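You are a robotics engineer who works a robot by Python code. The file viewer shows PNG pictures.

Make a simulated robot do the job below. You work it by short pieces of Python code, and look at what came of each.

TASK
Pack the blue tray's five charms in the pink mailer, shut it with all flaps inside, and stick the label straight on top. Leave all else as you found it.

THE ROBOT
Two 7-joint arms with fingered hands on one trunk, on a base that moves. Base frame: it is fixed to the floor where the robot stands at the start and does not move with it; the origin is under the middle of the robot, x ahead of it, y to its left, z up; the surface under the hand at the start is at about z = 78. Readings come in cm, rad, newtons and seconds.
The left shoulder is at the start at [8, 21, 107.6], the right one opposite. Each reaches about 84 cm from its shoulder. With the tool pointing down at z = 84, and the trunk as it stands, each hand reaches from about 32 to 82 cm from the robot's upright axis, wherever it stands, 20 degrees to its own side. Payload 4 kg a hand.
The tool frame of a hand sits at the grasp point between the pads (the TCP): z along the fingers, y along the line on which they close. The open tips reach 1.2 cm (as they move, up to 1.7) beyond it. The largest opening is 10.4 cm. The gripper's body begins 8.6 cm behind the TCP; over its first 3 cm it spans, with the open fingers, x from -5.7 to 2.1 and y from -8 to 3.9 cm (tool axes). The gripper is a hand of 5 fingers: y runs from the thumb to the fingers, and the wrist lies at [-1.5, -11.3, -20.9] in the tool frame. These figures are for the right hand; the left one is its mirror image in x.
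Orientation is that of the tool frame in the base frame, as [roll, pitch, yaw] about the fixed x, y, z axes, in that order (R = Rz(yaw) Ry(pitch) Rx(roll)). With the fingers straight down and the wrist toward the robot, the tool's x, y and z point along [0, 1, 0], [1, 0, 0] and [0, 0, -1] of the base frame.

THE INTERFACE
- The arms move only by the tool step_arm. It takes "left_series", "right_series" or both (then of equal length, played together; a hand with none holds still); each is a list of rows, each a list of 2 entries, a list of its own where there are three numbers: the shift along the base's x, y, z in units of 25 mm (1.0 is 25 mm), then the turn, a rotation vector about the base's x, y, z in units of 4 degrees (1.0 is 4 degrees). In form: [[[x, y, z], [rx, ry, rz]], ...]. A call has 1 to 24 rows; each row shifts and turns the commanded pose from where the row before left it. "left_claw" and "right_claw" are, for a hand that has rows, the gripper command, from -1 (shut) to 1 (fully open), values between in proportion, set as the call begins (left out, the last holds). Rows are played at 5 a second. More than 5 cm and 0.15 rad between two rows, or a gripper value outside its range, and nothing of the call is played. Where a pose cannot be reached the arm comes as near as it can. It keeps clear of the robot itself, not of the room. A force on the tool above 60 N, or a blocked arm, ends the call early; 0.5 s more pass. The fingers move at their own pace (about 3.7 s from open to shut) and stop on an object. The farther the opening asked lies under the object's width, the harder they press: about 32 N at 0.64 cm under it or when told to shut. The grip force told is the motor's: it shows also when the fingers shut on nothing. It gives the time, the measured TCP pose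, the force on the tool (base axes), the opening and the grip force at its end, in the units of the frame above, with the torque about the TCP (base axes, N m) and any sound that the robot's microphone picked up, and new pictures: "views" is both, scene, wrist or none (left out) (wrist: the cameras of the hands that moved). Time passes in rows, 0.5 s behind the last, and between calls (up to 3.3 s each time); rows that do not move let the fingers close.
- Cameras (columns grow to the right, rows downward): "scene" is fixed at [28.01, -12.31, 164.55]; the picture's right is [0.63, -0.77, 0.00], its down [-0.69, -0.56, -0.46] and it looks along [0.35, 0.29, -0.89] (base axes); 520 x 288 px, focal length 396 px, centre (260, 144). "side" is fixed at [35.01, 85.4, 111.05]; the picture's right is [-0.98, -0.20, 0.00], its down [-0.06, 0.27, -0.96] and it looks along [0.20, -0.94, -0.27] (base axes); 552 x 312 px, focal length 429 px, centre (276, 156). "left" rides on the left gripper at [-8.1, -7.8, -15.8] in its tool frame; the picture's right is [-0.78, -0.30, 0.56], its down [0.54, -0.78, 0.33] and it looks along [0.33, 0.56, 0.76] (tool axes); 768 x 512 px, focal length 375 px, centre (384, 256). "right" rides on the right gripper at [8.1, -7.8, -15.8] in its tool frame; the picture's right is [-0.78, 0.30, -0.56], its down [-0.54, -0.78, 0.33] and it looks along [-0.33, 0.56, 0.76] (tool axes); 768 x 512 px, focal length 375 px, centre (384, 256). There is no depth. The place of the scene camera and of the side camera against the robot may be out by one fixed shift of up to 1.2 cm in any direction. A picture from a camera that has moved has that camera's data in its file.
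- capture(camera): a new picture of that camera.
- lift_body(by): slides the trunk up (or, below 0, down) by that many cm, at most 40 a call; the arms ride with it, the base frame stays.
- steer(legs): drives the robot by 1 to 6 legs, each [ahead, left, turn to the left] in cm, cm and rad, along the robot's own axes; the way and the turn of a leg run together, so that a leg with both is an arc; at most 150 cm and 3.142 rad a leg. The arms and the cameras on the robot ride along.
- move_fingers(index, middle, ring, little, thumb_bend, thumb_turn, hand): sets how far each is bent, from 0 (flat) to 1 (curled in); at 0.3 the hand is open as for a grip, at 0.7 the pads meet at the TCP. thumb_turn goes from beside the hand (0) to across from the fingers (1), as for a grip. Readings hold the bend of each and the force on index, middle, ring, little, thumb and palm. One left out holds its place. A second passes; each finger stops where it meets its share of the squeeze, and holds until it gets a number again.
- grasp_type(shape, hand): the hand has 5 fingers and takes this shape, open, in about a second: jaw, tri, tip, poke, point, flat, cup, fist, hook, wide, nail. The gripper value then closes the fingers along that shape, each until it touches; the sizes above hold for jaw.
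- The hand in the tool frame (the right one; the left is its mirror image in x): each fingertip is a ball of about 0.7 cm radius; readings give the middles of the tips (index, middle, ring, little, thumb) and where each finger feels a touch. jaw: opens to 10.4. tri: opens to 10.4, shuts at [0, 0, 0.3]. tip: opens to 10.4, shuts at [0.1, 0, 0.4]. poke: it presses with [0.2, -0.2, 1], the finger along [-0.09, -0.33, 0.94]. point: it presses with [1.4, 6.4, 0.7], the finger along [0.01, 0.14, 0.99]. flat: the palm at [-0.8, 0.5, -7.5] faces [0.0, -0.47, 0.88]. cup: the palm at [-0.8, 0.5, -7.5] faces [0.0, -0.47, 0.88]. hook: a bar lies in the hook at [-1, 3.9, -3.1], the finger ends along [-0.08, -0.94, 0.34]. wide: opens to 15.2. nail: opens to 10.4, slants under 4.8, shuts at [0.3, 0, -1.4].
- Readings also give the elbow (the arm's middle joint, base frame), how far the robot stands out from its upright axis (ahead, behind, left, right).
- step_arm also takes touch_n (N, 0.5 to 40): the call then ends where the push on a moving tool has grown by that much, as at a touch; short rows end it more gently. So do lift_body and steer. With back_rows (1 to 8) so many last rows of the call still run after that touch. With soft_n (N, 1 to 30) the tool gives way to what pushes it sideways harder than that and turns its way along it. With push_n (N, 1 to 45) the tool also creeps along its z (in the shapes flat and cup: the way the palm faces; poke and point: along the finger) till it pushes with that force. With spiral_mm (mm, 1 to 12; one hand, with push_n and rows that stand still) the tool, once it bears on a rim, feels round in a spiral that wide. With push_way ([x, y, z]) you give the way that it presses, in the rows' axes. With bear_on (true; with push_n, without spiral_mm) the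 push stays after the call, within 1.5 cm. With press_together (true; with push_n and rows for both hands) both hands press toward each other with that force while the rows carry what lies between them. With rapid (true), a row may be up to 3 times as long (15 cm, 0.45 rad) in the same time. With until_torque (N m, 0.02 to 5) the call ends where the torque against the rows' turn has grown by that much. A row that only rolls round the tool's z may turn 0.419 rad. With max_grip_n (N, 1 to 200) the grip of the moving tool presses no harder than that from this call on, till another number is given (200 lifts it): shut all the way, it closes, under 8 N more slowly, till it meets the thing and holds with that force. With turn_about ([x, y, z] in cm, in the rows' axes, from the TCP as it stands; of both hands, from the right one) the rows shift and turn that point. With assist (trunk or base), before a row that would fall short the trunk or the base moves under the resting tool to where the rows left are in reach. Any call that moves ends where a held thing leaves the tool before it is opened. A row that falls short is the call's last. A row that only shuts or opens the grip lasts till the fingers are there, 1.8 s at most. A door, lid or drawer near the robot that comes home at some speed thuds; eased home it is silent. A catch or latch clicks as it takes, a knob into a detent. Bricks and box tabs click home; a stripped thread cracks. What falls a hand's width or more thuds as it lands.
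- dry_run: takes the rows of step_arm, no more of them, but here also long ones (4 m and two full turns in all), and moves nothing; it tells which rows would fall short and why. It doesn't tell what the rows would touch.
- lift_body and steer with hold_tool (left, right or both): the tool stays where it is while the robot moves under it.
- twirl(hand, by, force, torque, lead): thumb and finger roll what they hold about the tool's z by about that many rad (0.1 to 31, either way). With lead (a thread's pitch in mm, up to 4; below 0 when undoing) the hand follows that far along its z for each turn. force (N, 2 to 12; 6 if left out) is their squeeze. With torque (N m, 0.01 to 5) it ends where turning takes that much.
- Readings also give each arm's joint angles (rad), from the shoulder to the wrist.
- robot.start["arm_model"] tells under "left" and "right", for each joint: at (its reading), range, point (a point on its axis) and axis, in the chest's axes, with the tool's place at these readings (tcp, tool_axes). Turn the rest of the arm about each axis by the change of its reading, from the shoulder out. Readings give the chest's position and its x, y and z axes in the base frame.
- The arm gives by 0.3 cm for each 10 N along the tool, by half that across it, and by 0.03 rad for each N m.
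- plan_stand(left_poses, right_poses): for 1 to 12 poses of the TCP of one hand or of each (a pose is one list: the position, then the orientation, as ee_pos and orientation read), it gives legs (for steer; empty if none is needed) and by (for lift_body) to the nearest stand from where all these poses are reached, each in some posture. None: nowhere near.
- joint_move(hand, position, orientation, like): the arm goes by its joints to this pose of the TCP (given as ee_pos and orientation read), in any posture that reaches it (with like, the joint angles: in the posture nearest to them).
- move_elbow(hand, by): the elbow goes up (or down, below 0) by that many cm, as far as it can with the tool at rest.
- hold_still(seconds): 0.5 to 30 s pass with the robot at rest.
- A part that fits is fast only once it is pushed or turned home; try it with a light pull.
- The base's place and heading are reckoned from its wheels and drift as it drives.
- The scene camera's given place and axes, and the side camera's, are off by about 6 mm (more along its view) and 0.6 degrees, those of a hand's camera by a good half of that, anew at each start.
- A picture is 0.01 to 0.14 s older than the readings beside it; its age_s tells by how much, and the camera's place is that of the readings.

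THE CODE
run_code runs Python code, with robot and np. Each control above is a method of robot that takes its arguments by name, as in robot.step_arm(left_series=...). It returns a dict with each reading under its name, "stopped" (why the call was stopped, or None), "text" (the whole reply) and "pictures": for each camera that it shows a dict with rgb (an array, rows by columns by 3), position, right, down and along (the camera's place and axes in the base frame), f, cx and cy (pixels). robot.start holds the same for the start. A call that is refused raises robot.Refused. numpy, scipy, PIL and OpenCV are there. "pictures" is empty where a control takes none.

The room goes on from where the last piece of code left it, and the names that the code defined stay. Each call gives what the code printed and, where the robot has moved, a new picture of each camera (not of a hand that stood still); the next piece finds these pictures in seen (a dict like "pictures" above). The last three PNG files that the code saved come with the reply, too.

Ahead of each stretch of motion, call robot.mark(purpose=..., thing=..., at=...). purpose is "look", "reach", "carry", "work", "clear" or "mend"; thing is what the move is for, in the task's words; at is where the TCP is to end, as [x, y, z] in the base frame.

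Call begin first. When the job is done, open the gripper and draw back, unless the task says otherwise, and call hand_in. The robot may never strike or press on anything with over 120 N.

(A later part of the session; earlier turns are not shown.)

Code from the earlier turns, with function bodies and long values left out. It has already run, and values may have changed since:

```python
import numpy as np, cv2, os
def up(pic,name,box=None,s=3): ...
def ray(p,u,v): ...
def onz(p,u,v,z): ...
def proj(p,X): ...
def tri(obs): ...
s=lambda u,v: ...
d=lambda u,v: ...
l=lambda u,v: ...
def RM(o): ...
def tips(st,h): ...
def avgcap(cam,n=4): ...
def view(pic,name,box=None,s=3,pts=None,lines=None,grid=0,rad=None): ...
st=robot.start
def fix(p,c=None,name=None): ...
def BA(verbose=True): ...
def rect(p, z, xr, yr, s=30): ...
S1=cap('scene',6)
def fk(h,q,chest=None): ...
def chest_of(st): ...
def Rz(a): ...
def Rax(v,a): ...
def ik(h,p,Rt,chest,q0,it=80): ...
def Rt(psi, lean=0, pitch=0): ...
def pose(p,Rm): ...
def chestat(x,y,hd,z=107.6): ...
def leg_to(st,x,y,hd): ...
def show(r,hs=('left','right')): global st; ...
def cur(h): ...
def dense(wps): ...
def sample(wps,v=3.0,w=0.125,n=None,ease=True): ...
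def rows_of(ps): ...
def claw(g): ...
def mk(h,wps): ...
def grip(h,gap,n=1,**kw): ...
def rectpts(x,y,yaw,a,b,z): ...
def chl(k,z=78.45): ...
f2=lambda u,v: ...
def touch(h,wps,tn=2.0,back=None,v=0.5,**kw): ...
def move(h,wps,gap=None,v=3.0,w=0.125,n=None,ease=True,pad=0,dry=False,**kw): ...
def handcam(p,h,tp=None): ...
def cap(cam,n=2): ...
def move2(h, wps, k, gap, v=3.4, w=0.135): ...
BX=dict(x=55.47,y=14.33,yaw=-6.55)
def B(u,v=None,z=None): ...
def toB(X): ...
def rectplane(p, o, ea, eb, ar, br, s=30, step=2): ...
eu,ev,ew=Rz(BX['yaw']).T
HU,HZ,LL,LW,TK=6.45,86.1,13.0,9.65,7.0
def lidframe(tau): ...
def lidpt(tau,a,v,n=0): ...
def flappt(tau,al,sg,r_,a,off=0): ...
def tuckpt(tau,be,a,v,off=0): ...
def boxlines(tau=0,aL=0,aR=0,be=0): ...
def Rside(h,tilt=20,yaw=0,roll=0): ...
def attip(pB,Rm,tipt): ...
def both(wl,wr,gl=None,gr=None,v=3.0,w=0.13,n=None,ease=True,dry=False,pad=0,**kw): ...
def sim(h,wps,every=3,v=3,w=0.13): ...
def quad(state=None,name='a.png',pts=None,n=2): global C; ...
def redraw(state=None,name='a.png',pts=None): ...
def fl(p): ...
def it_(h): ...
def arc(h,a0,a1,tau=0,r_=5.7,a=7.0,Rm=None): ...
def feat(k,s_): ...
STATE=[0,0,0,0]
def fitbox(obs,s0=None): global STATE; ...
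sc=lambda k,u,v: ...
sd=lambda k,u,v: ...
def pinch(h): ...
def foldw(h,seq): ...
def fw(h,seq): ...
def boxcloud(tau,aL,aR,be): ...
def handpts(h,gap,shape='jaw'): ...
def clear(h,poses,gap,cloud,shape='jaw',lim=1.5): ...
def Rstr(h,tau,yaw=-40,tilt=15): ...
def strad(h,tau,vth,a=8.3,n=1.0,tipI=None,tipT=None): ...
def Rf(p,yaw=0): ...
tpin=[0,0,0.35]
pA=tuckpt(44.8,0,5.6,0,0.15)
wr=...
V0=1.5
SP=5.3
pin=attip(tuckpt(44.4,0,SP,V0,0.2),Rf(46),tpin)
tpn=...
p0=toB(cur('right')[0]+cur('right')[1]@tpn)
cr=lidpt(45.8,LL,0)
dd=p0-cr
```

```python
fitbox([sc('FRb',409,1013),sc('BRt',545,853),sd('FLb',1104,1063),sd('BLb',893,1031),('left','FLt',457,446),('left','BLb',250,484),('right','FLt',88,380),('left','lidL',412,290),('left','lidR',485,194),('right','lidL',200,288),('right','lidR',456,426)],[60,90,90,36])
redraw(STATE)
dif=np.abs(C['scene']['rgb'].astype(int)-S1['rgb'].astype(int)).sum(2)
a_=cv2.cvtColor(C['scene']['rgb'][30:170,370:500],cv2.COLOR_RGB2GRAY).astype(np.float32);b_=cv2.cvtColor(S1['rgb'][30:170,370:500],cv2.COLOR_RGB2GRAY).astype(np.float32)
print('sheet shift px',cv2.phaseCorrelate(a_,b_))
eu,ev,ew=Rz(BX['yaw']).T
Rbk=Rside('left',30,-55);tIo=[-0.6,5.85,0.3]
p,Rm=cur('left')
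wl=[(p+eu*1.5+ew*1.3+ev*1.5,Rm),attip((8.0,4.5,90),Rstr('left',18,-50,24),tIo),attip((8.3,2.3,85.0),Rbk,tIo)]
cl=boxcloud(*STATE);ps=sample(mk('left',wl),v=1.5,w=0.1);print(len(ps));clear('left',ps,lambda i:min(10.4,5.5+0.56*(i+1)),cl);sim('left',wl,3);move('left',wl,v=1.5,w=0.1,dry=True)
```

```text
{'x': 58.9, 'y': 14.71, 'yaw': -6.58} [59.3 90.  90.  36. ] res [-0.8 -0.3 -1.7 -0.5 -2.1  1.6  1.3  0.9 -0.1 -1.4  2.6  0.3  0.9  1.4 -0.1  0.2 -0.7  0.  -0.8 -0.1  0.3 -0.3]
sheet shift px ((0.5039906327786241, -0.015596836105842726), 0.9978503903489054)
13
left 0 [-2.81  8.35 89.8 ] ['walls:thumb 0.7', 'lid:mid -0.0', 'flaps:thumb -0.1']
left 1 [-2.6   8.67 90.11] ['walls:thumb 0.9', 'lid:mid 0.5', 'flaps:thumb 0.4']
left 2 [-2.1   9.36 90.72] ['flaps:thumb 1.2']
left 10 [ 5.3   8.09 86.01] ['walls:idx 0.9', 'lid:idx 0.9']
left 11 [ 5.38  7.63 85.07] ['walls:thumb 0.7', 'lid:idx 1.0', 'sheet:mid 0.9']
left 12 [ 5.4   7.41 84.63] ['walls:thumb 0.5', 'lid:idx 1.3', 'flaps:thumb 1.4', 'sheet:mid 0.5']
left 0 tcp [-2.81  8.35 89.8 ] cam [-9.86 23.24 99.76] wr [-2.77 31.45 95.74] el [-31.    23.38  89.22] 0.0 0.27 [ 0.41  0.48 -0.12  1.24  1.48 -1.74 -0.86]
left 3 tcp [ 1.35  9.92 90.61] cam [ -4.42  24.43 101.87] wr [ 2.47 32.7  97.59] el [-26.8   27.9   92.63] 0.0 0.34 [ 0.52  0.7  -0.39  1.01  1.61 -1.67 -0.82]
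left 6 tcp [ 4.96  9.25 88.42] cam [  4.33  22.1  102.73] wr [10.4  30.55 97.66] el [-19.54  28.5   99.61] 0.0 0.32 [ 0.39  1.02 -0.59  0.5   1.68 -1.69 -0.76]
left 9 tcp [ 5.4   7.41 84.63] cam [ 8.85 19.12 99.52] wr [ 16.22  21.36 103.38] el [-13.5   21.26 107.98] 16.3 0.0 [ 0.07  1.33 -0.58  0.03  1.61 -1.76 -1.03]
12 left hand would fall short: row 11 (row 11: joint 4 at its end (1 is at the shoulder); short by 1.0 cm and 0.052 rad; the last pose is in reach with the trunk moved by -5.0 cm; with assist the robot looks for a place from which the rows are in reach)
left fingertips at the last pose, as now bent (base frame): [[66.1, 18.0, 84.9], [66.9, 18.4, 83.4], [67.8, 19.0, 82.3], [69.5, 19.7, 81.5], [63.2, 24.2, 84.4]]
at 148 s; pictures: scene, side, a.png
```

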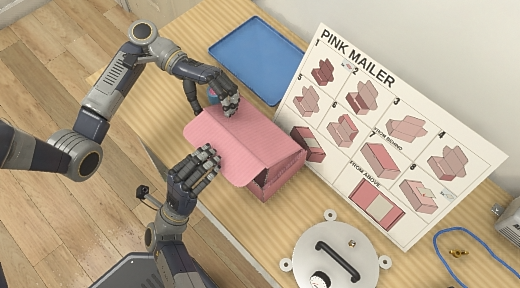

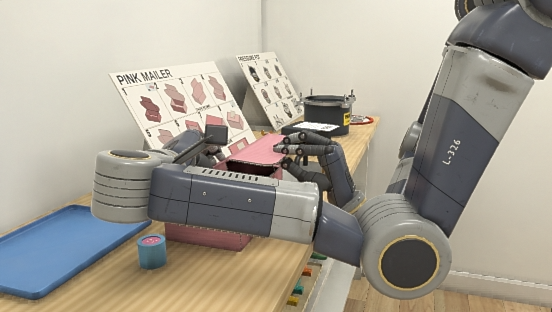

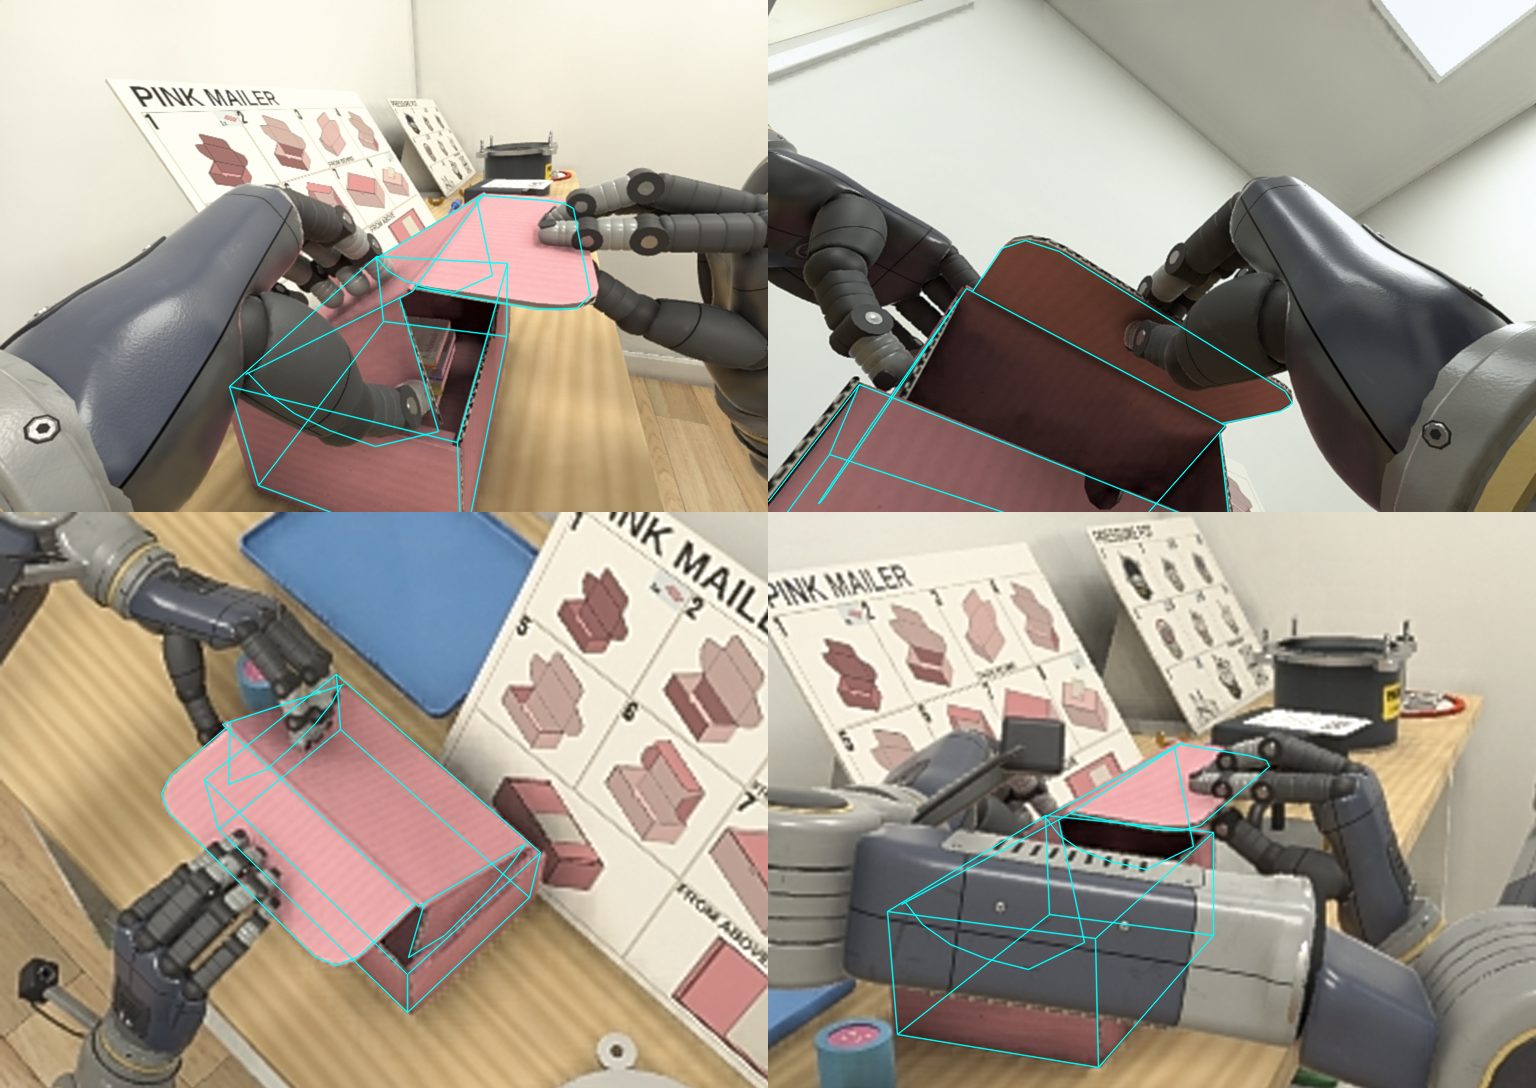

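```python
BX['x']-=4*eu[0];BX['y']-=4*eu[1]
p,Rm=cur('left')
wl=[(p+eu*1.0+ew*1.0+ev*1.5,Rm),attip((8.3,3.5,88.5),Rstr('left',10,-52,27),tIo)]
robot.mark(purpose='mend',thing='pink mailer',at=fl(attip((7.45,2.3,85.0),Rbk,tIo)[0]))
r=both(wl,[cur('right')[0]-4*eu],gl=10.4,v=1.2,w=0.1)
print(toB(tips(st,'left')))
quad((59.3,90,90,36))
```

```text
t 150.5 stopped None base [8.42, 18.54, -0.127] chest [8.88, 18.2, 116.68]
  > left joints allow a turn about the tool's z of: [0.524, -2.443]
  > right joints allow a turn about the tool's z of: [0.349, -5.061]
  left [61.06, 22.96, 87.4] [2.959, 0.955, 0.395] F [0.6, 0.1, 1.2] gap 9.62 grip 0.1 [1.0, 0.0, 0.1, 0.1, 0.1, 0.0] 
     q [0.279, 0.838, -0.145, 0.733, 1.26, -1.847, -0.607] elb [40.31, 41.52, 95.0]
  right [44.76, 17.78, 92.38] [1.324, 0.002, 1.461] F [0.6, -0.7, 1.0] gap 0.0 grip 15.4 [8.9, 3.6, 3.1, 1.1, 16.2, 0.0] 
     q [0.318, 0.258, -1.874, 1.178, -2.169, -1.834, 1.974] elb [20.63, -8.98, 87.6]
[[ 8.36  3.48 88.45]
 [ 9.09  3.94 86.9 ]
 [10.12  4.61 85.79]
 [11.97  6.18 85.58]
 [ 1.39 12.98 86.72]]
at 151 s; pictures: scene, right, left, side, a.png
```

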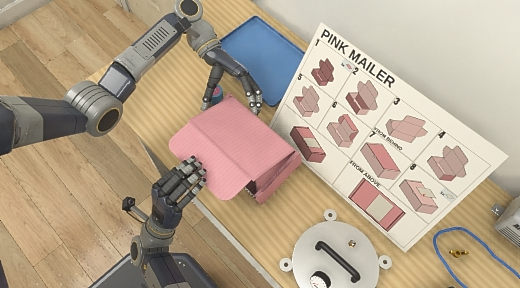

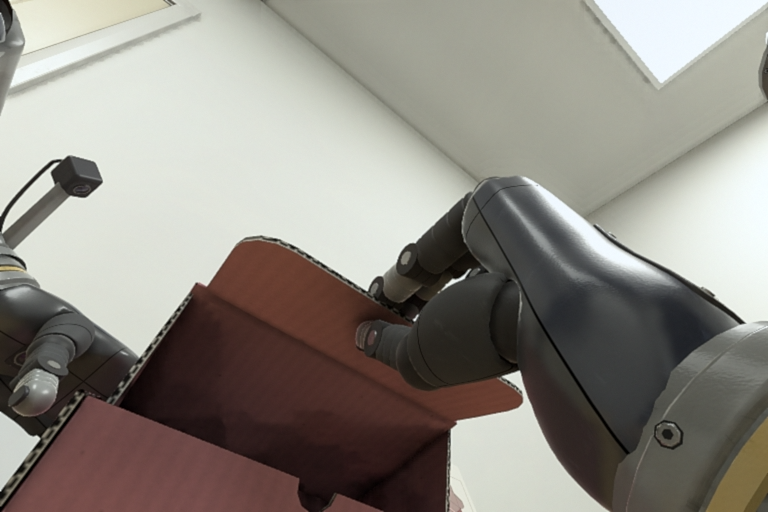

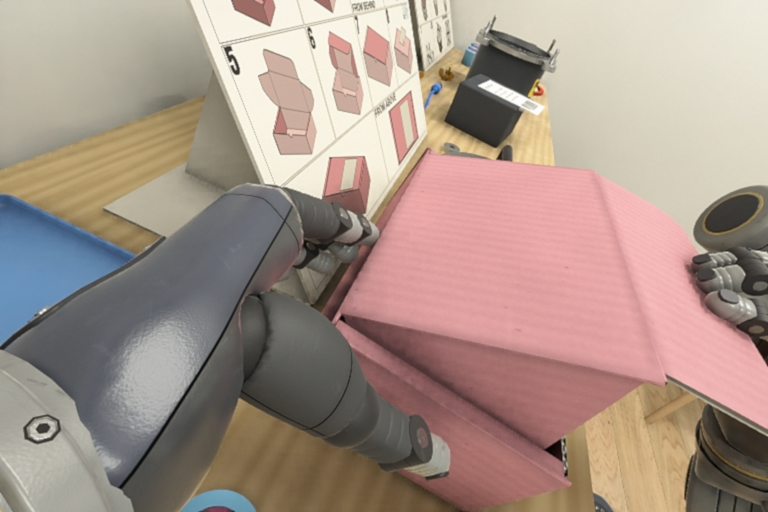

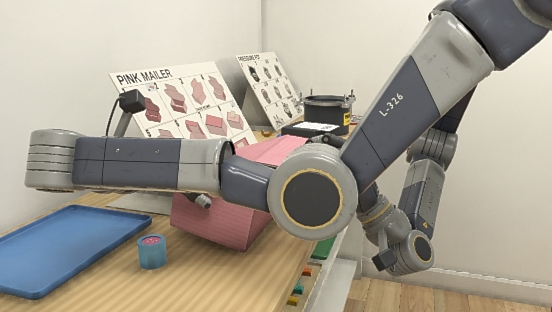

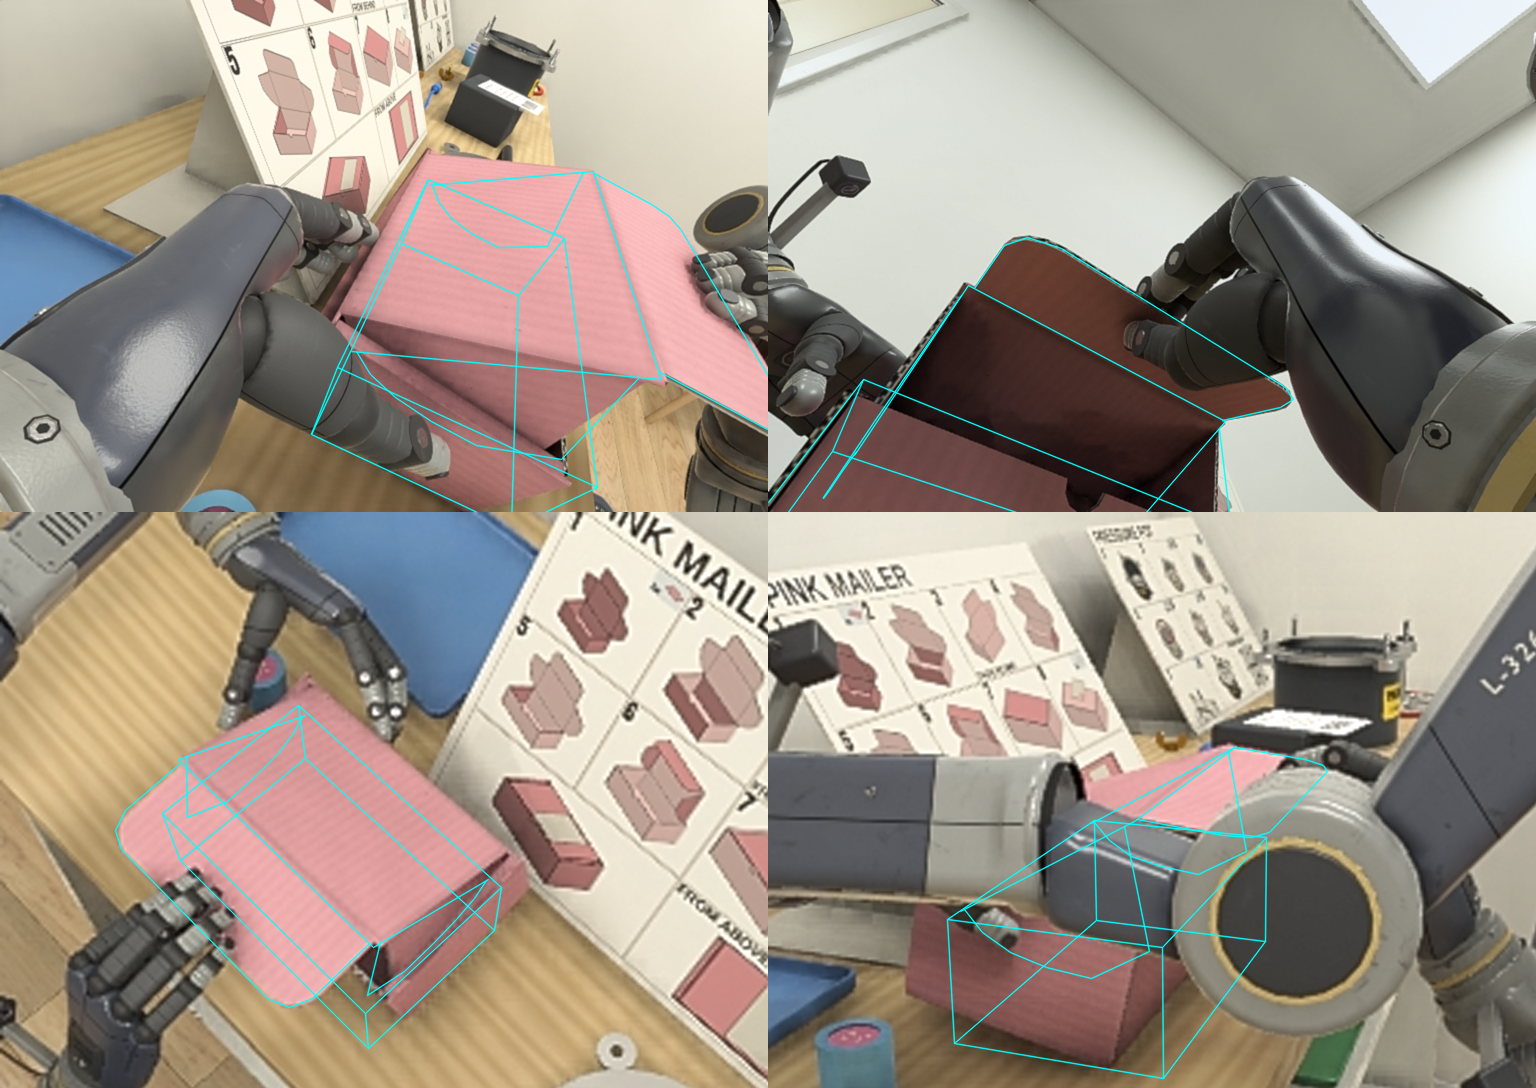

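```python
p,Rm=cur('right');crw=B(lidpt(59.5,LL,V0));Q=Rax(ev,14)
wr=[(crw+Q@(p-crw),Q@Rm)]
wl=[attip((8.3,3.1,87.3),Rstr('left',6,-53,28),tIo),attip((7.6,2.3,85.1),Rbk,tIo)]
r=both(wl,wr,v=0.8,w=0.05)
print(toB(tips(st,'left')))
quad((59.5,90,90,22))
```

```text
t 152.3 stopped None base [8.42, 18.54, -0.127] chest [8.99, 18.32, 116.62]
  > left joints allow a turn about the tool's z of: [0.175, -2.269]
  > right joints allow a turn about the tool's z of: [0.873, -4.363]
  left [60.52, 21.78, 84.73] [3.125, 1.047, 0.484] F [1.8, 0.2, -0.5] gap 9.77 grip 0.0 [2.2, 0.0, 0.0, 0.0, 0.5, 0.0] 
     q [0.23, 0.901, -0.175, 0.527, 1.236, -1.84, -0.637] elb [41.65, 40.72, 96.42]
  right [44.64, 17.76, 93.88] [1.565, 0.003, 1.464] F [-1.3, 0.4, 0.9] gap 0.0 grip 15.4 [8.7, 3.2, 3.9, 1.2, 16.8, 0.0] 
     q [0.52, 0.3, -2.152, 1.47, -1.951, -1.723, 1.782] elb [20.95, -10.57, 88.32]
[[ 7.42  2.41 85.  ]
 [ 8.36  2.53 83.64]
 [ 9.27  3.19 82.43]
 [11.16  4.67 82.02]
 [ 1.22 12.11 84.58]]
at 153 s; pictures: scene, right, left, side, a.png
```

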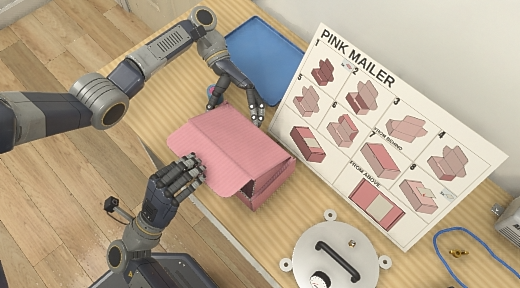

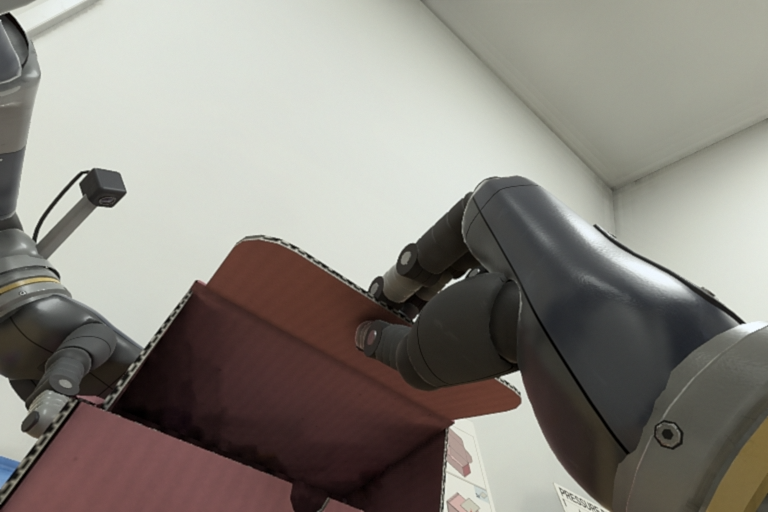

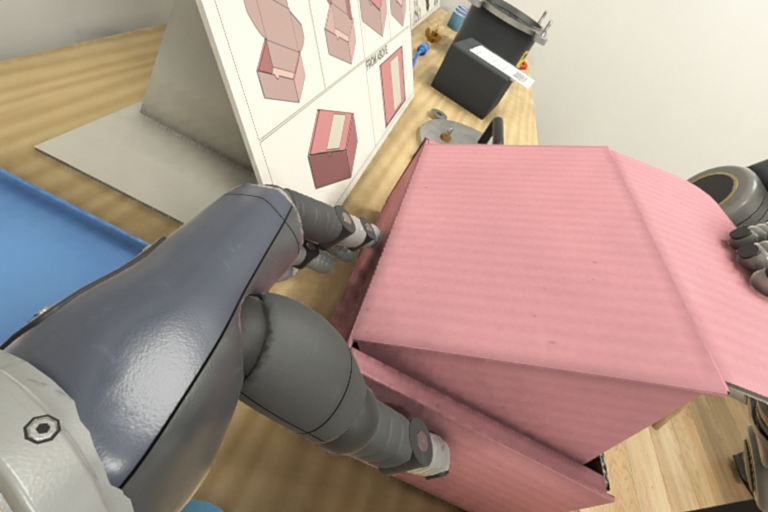

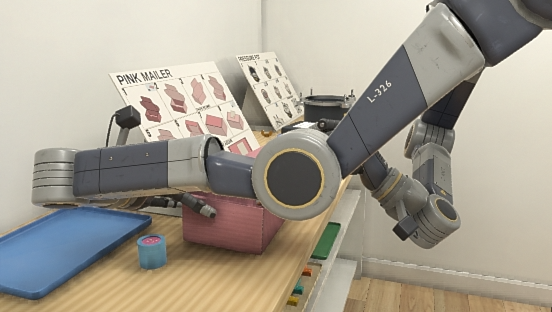

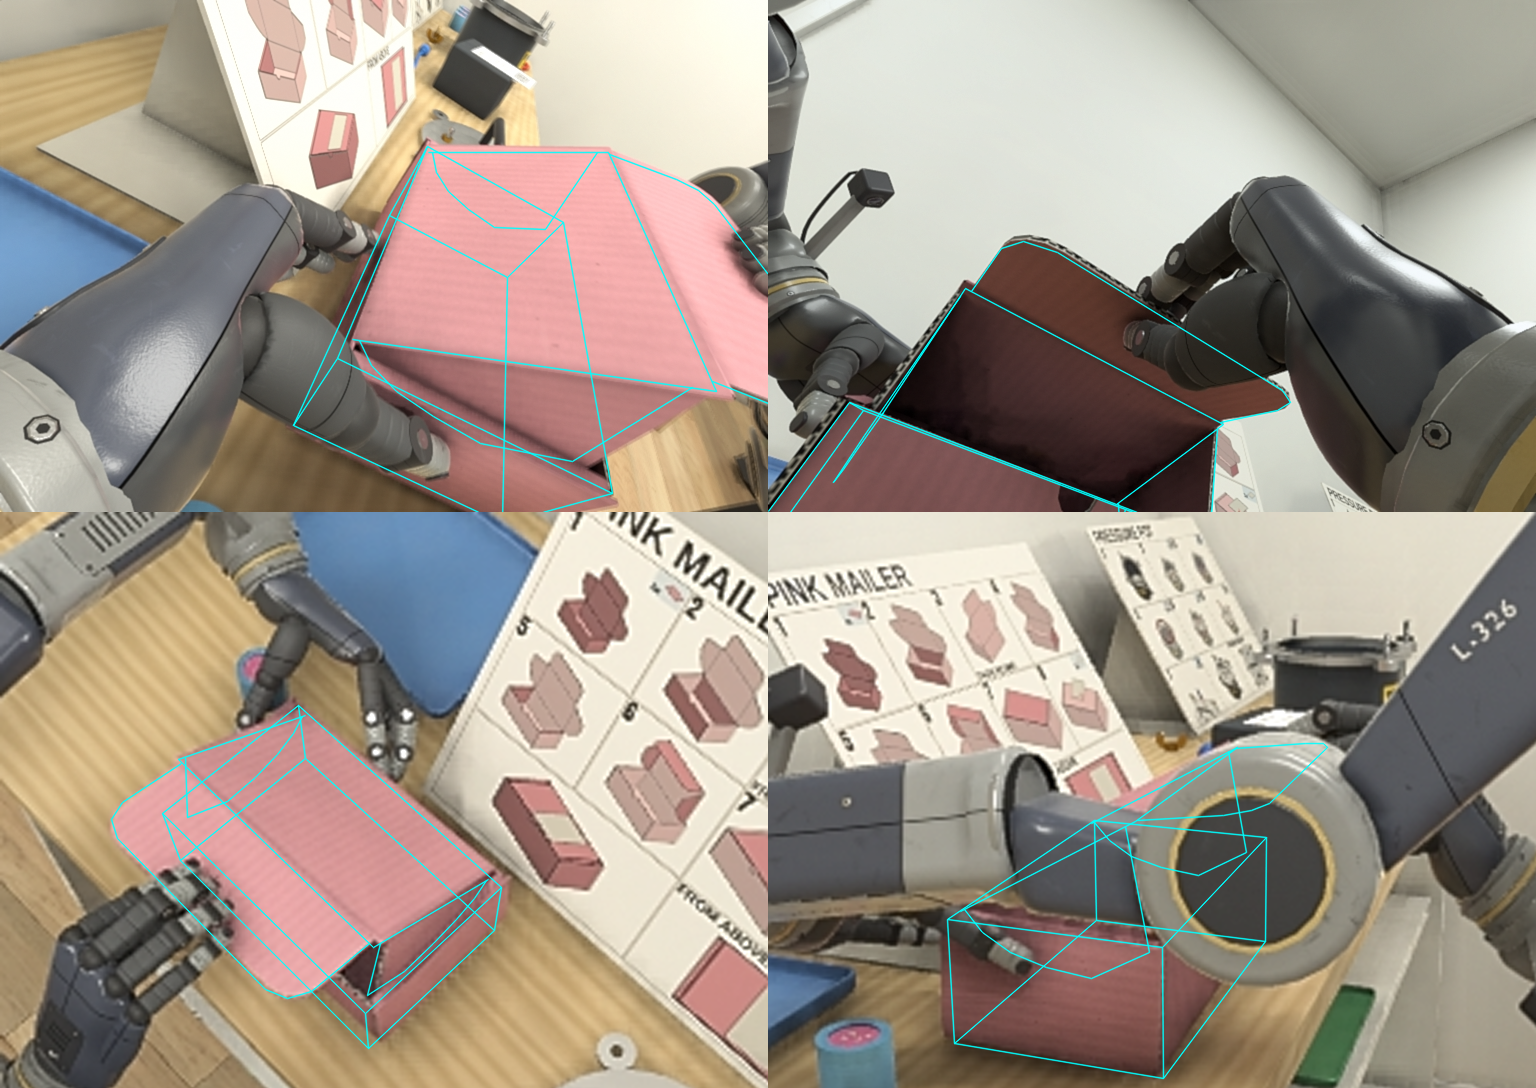

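```python
BX['y']+=0.25
p0=toB(cur('right')[0]+cur('right')[1]@tpn);print(p0,tuckpt(59.5,22,5.4,V0,0.15));V0=float(p0[1]);SP=5.35
robot.mark(purpose='work',thing='front flap of the pink mailer',at=fl(B(tuckpt(50,108,SP,V0))))
r=move('right',[attip(tuckpt(t,b,SP,V0,0.15),Rf(p),tpn) for t,b,p in[(52,38,97),(47,54,102),(46,66,102)]],w=0.05,v=0.5,max_grip_n=7)
print(st['right_fingertips'],toB(tips(st,'right')),st['left_finger forces'],st['left_wrist_force'],st['right_moment'],toB(tips(st,'left'))[0])
quad((46,90,90,66))
```

```text
[-10.21   1.15  93.49] [-10.07   1.5   93.64]
t 155.8 stopped None base [8.42, 18.54, -0.127] chest [8.86, 18.27, 116.52]
  > right joints allow a turn about the tool's z of: [1.222, -4.887]
  right [46.71, 17.59, 93.82] [1.356, -0.003, 1.454] F [-7.3, 1.4, 2.2] gap 0.0 grip 6.4 [3.9, 2.8, 2.9, 2.5, 8.9, 0.0] 
     q [0.342, 0.26, -1.829, 1.241, -2.162, -1.745, 1.967] elb [20.21, -9.19, 87.63]
[[0.65, 0.42, 0.36], [-1.09, 0.35, 0.3], [-2.65, 0.51, -0.06], [-4.21, 0.64, -1.25], [0.09, -1.07, 0.3]] [[-8.15  1.86 94.31]
 [-8.2   0.12 94.22]
 [-8.58 -1.44 94.3 ]
 [-9.78 -2.99 94.17]
 [-7.89  1.31 92.84]] [6.3, 0.1, 0.0, 0.0, 0.1, 0.0] [5.3, -0.2, -3.0] [-0.19, 0.08, -0.12] [ 8.24  1.89 84.94]
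at 157 s; pictures: scene, right, side, a.png
```

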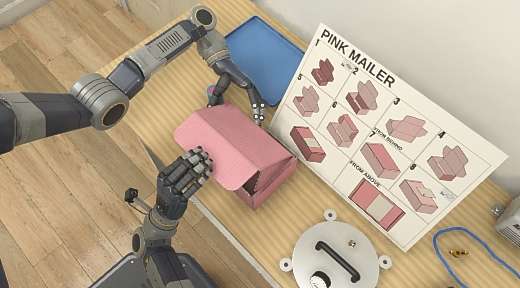

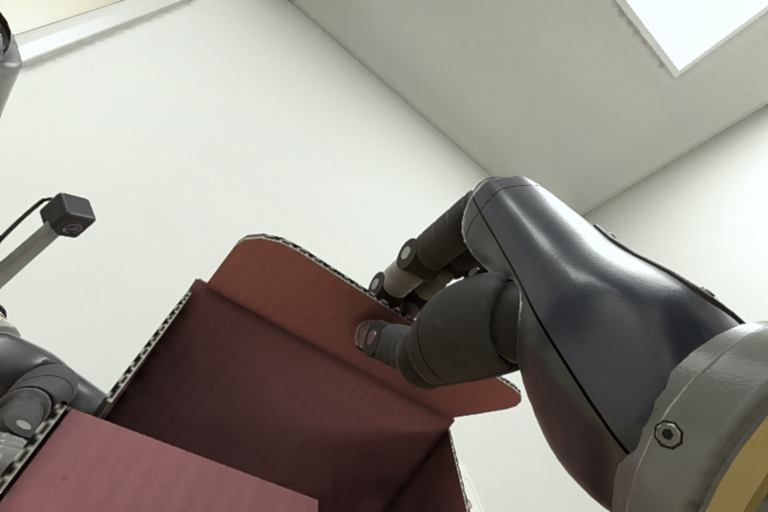

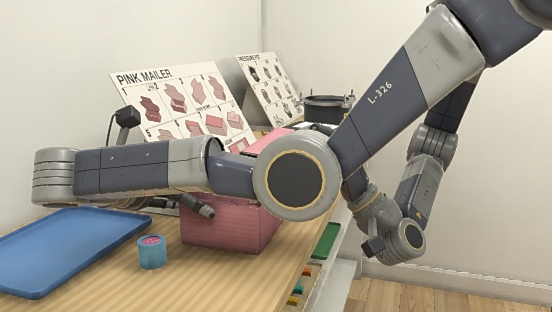

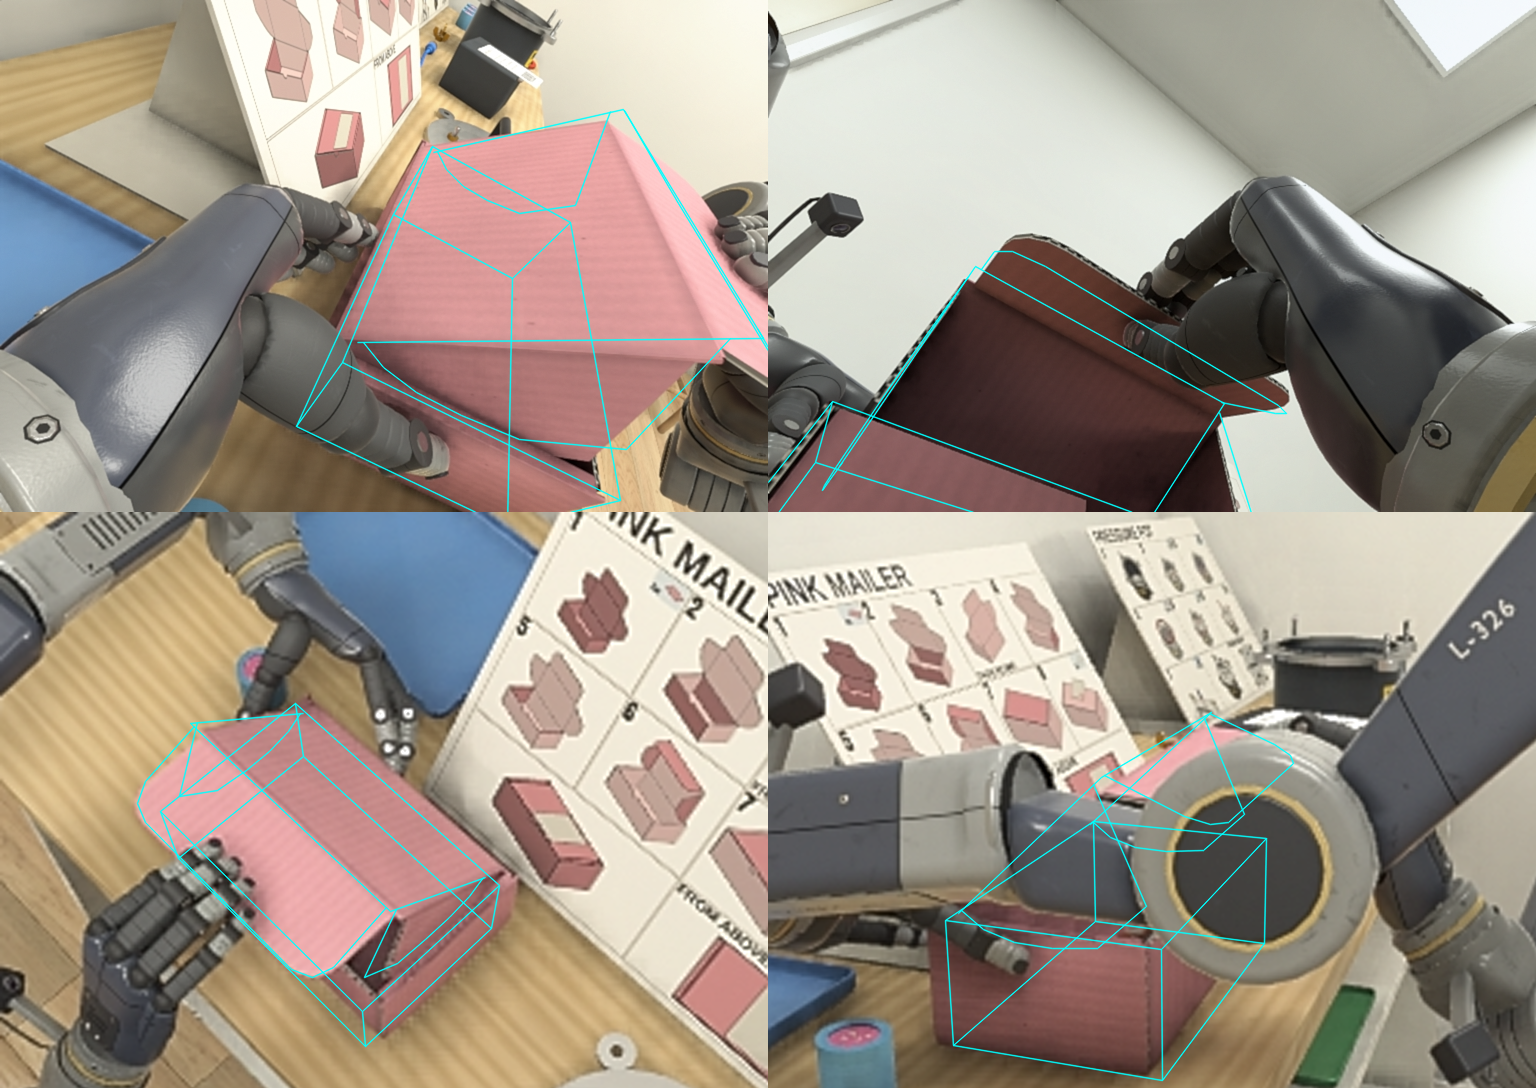

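```python
fitbox([sc('FRb',380,1039),sc('FRt',378,1003),sc('BRt',515,876),sd('FLb',1148,1073),sd('BLb',936,1040),('left','FLt',604,497),('left','BRt',424,143),('right','FLt',64,405),('left','lidL',724,361),('left','lidR',608,122),('right','lidL',198,281),('right','lidR',451,419)],[52,90,90,45])
eu,ev,ew=Rz(BX['yaw']).T
print(st['left_fingertips'],toB(tips(st,'left')))
V0=float(toB(cur('right')[0]+cur('right')[1]@tpn)[1])
wr=[attip(tuckpt(t,b,SP,V0,0.15),Rf(p),tpn) for t,b,p in[(48,62,106),(46.5,78,108)]]
wl=[cur('left')[0]-0.5*eu]
r=both(wl,wr,w=0.04,v=0.4)
print(st['right_fingertips'],toB(tips(st,'right')),st['right_moment'],toB(tips(st,'left'))[0])
quad((46.5,90,90,78))
```

```text
{'x': 55.89, 'y': 15.34, 'yaw': -5.96} [52.8 90.  90.  45. ] res [-1.2 -0.7 -1.2 -0.7 -2.3 -0.6  0.2  1.7  1.2  1.4 -0.4 -2.1 -1.1 -1.1 -0.1  1.   0.2 -0.8 -0.1  0.5 -0.4 -0.2  1.4  0.3]
[[-0.52, 6.09, 0.17], [1.1, 5.86, 0.38], [2.71, 5.84, 0.01], [4.26, 5.71, -1.86], [0.03, -6.07, 0.14]] [[ 7.29  1.78 84.94]
 [ 7.68  2.33 83.44]
 [ 8.6   2.99 82.24]
 [10.49  4.47 81.85]
 [ 0.59 11.93 84.48]]
t 160.6 stopped None base [8.42, 18.54, -0.127] chest [8.87, 18.28, 116.52]
  > left joints allow a turn about the tool's z of: [0.349, -2.269]
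  > right joints allow a turn about the tool's z of: [0.873, -5.061]
  left [60.21, 21.9, 84.77] [-3.141, 1.041, 0.502] F [5.6, -1.1, -3.0] gap 9.33 grip 0.1 [6.5, 0.0, 0.0, 0.1, 2.1, 0.1] 
     q [0.236, 0.883, -0.175, 0.565, 1.23, -1.847, -0.613] elb [41.13, 40.98, 96.03]
  right [48.13, 17.39, 92.4] [1.255, -0.005, 1.469] F [-5.4, 0.7, 3.8] gap 0.0 grip 6.6 [8.4, 4.5, 1.0, 0.1, 8.1, 0.0] 
     q [0.14, 0.314, -1.646, 1.058, -2.171, -1.845, 2.08] elb [22.17, -8.06, 87.99]
[[0.57, 0.52, 0.48], [-1.07, 0.51, 0.32], [-2.73, 0.45, -0.04], [-4.17, 0.4, -1.23], [0.06, -0.96, 0.36]] [[-7.64  1.8  93.05]
 [-7.79  0.16 92.98]
 [-8.11 -1.5  92.8 ]
 [-9.22 -2.94 92.38]
 [-7.29  1.3  91.6 ]] [-0.05, -0.13, 0.01] [ 6.13  2.21 85.  ]
at 162 s; pictures: scene, right, left, side, a.png
```

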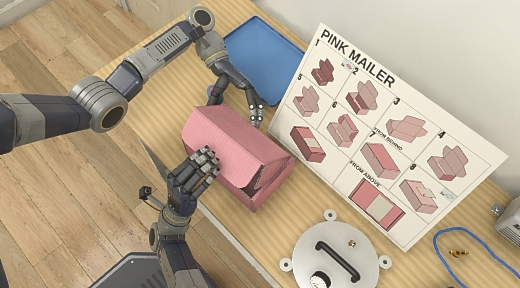

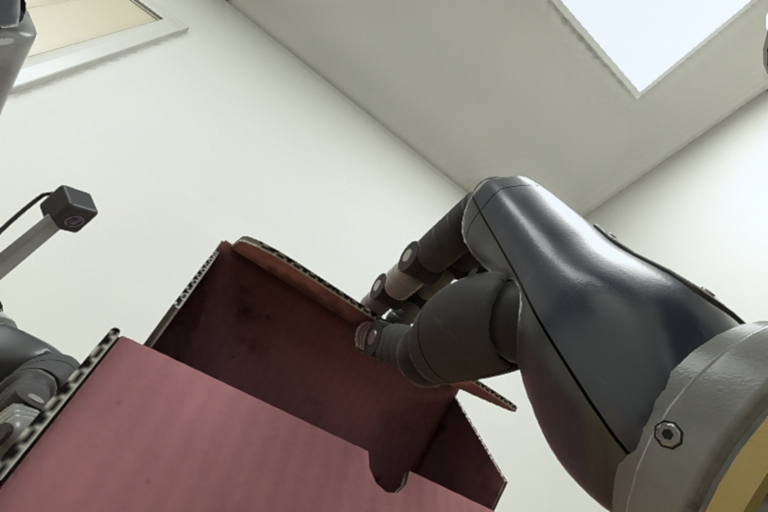

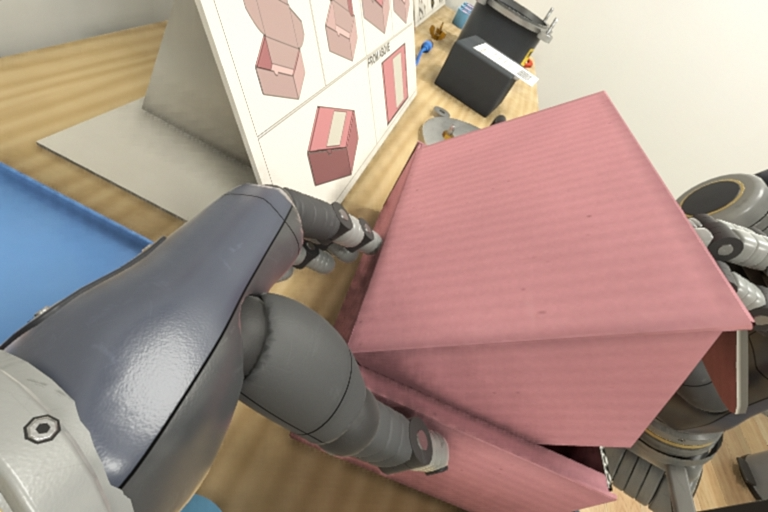

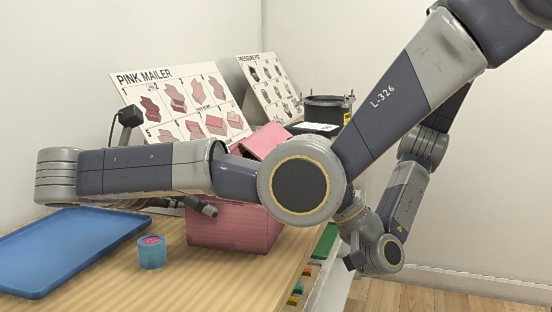

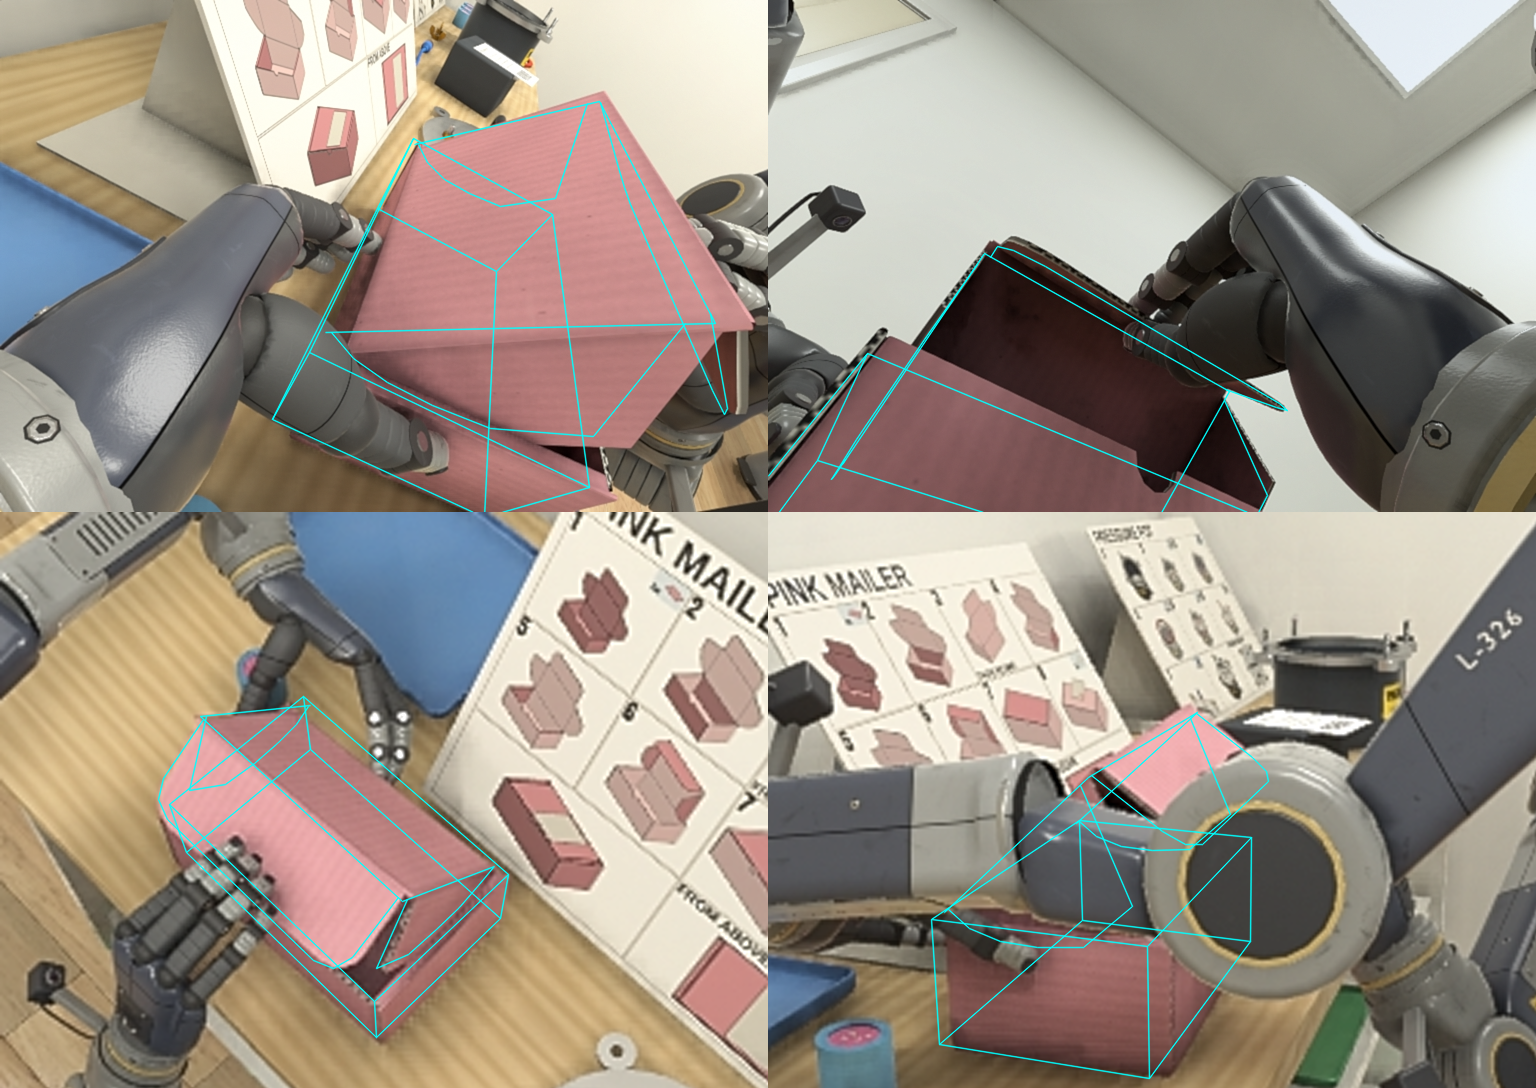

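```python
fitbox([sc('FRb',368,1046),sd('FLb',1164,1077),sd('BLb',952,1045),('left','FLt',618,499),('left','BRt',419,143),('right','FLt',117,331),('left','lidL',748,329),('left','lidR',603,96),('right','lidL',226,246),('right','lidR',457,390),('left','upL',628,447),('left','loL',540,444),('right','upR',505,480)],[42,90,90,86])
eu,ev,ew=Rz(BX['yaw']).T
p0=toB(cur('right')[0]+cur('right')[1]@tpn);cr=lidpt(STATE[0],LL,0);dd=p0-cr;print(p0,cr,np.hypot(dd[0],dd[2]),np.degrees(np.arctan2(-dd[0],dd[2]))-STATE[0]);V0=float(p0[1])
r=move('right',[attip(tuckpt(47.5,83,SP,V0,0.15),Rf(107),tpn)],v=0.5)
iB=toB(tips(st,'right')[0]);print(iB,st['left_finger forces'],toB(tips(st,'left')[0]))
r=move('right',[attip(iB+[0.1,0,0],Rf(95),[0.6,1.95,0.4])],gap=2.6,n=4,ease=False,pad=1)
print(st['right_fingertips'],toB(tips(st,'right')),st['left_finger forces'],toB(tips(st,'left'))[0])
quad((47.5,90,90,83))
```

```text
{'x': 54.99, 'y': 15.52, 'yaw': -4.0} [43.7 87.7 91.2 86. ] res [ 1.4 -0.9  2.5  1.   1.4  1.5 -1.6 -1.4 -0.1  0.1 -1.3  2.   2.2 -0.7  1.2 -0.2 -0.3 -1.9  1.6 -1.6 -0.   0.4 -6.8 -0.4 -0.2  0.5]
[-6.59  1.38 92.11] [-2.54  0.   95.49] 5.275619447974326 86.14126794427062
t 164.3 stopped None base [8.42, 18.54, -0.127] chest [8.87, 18.28, 116.52]
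  > right joints allow a turn about the tool's z of: [0.873, -5.061]
  right [47.66, 17.28, 91.75] [1.27, -0.003, 1.5] F [-4.5, -0.7, 4.3] gap 0.0 grip 7.2 [8.7, 5.5, 1.2, 0.0, 9.7, 0.1] 
     q [0.211, 0.297, -1.714, 1.068, -2.185, -1.833, 2.108] elb [21.62, -8.28, 87.94]
[-7.07  1.85 92.29] [5.9, 0.0, 0.0, 0.0, 2.7, 0.0] [ 7.13  1.95 85.08]
t 165.8 stopped None base [8.42, 18.54, -0.127] chest [8.88, 18.28, 116.53]
  > right joints allow a turn about the tool's z of: [1.222, -4.538]
  right [47.94, 17.33, 90.29] [1.49, 0.003, 1.498] F [-2.7, 0.6, 1.6] gap 3.21 grip 0.1 [0.0, 2.9, 0.0, 0.0, 0.0, 0.0] 
     q [0.476, 0.251, -1.96, 1.232, -2.072, -1.682, 2.039] elb [19.56, -9.68, 87.82]
[[0.57, 2.56, 0.36], [-1.17, 2.18, 0.44], [-2.66, 2.03, 0.04], [-4.13, 2.37, -1.2], [-0.05, -2.26, 0.26]] [[-7.    1.9  92.87]
 [-6.9   0.15 92.5 ]
 [-7.29 -1.34 92.32]
 [-8.56 -2.8  92.57]
 [-6.71  1.26 88.06]] [3.9, 0.0, 0.0, 0.1, 1.9, 0.0] [ 6.87  1.9  85.04]
at 167 s; pictures: scene, right, side, a.png
```

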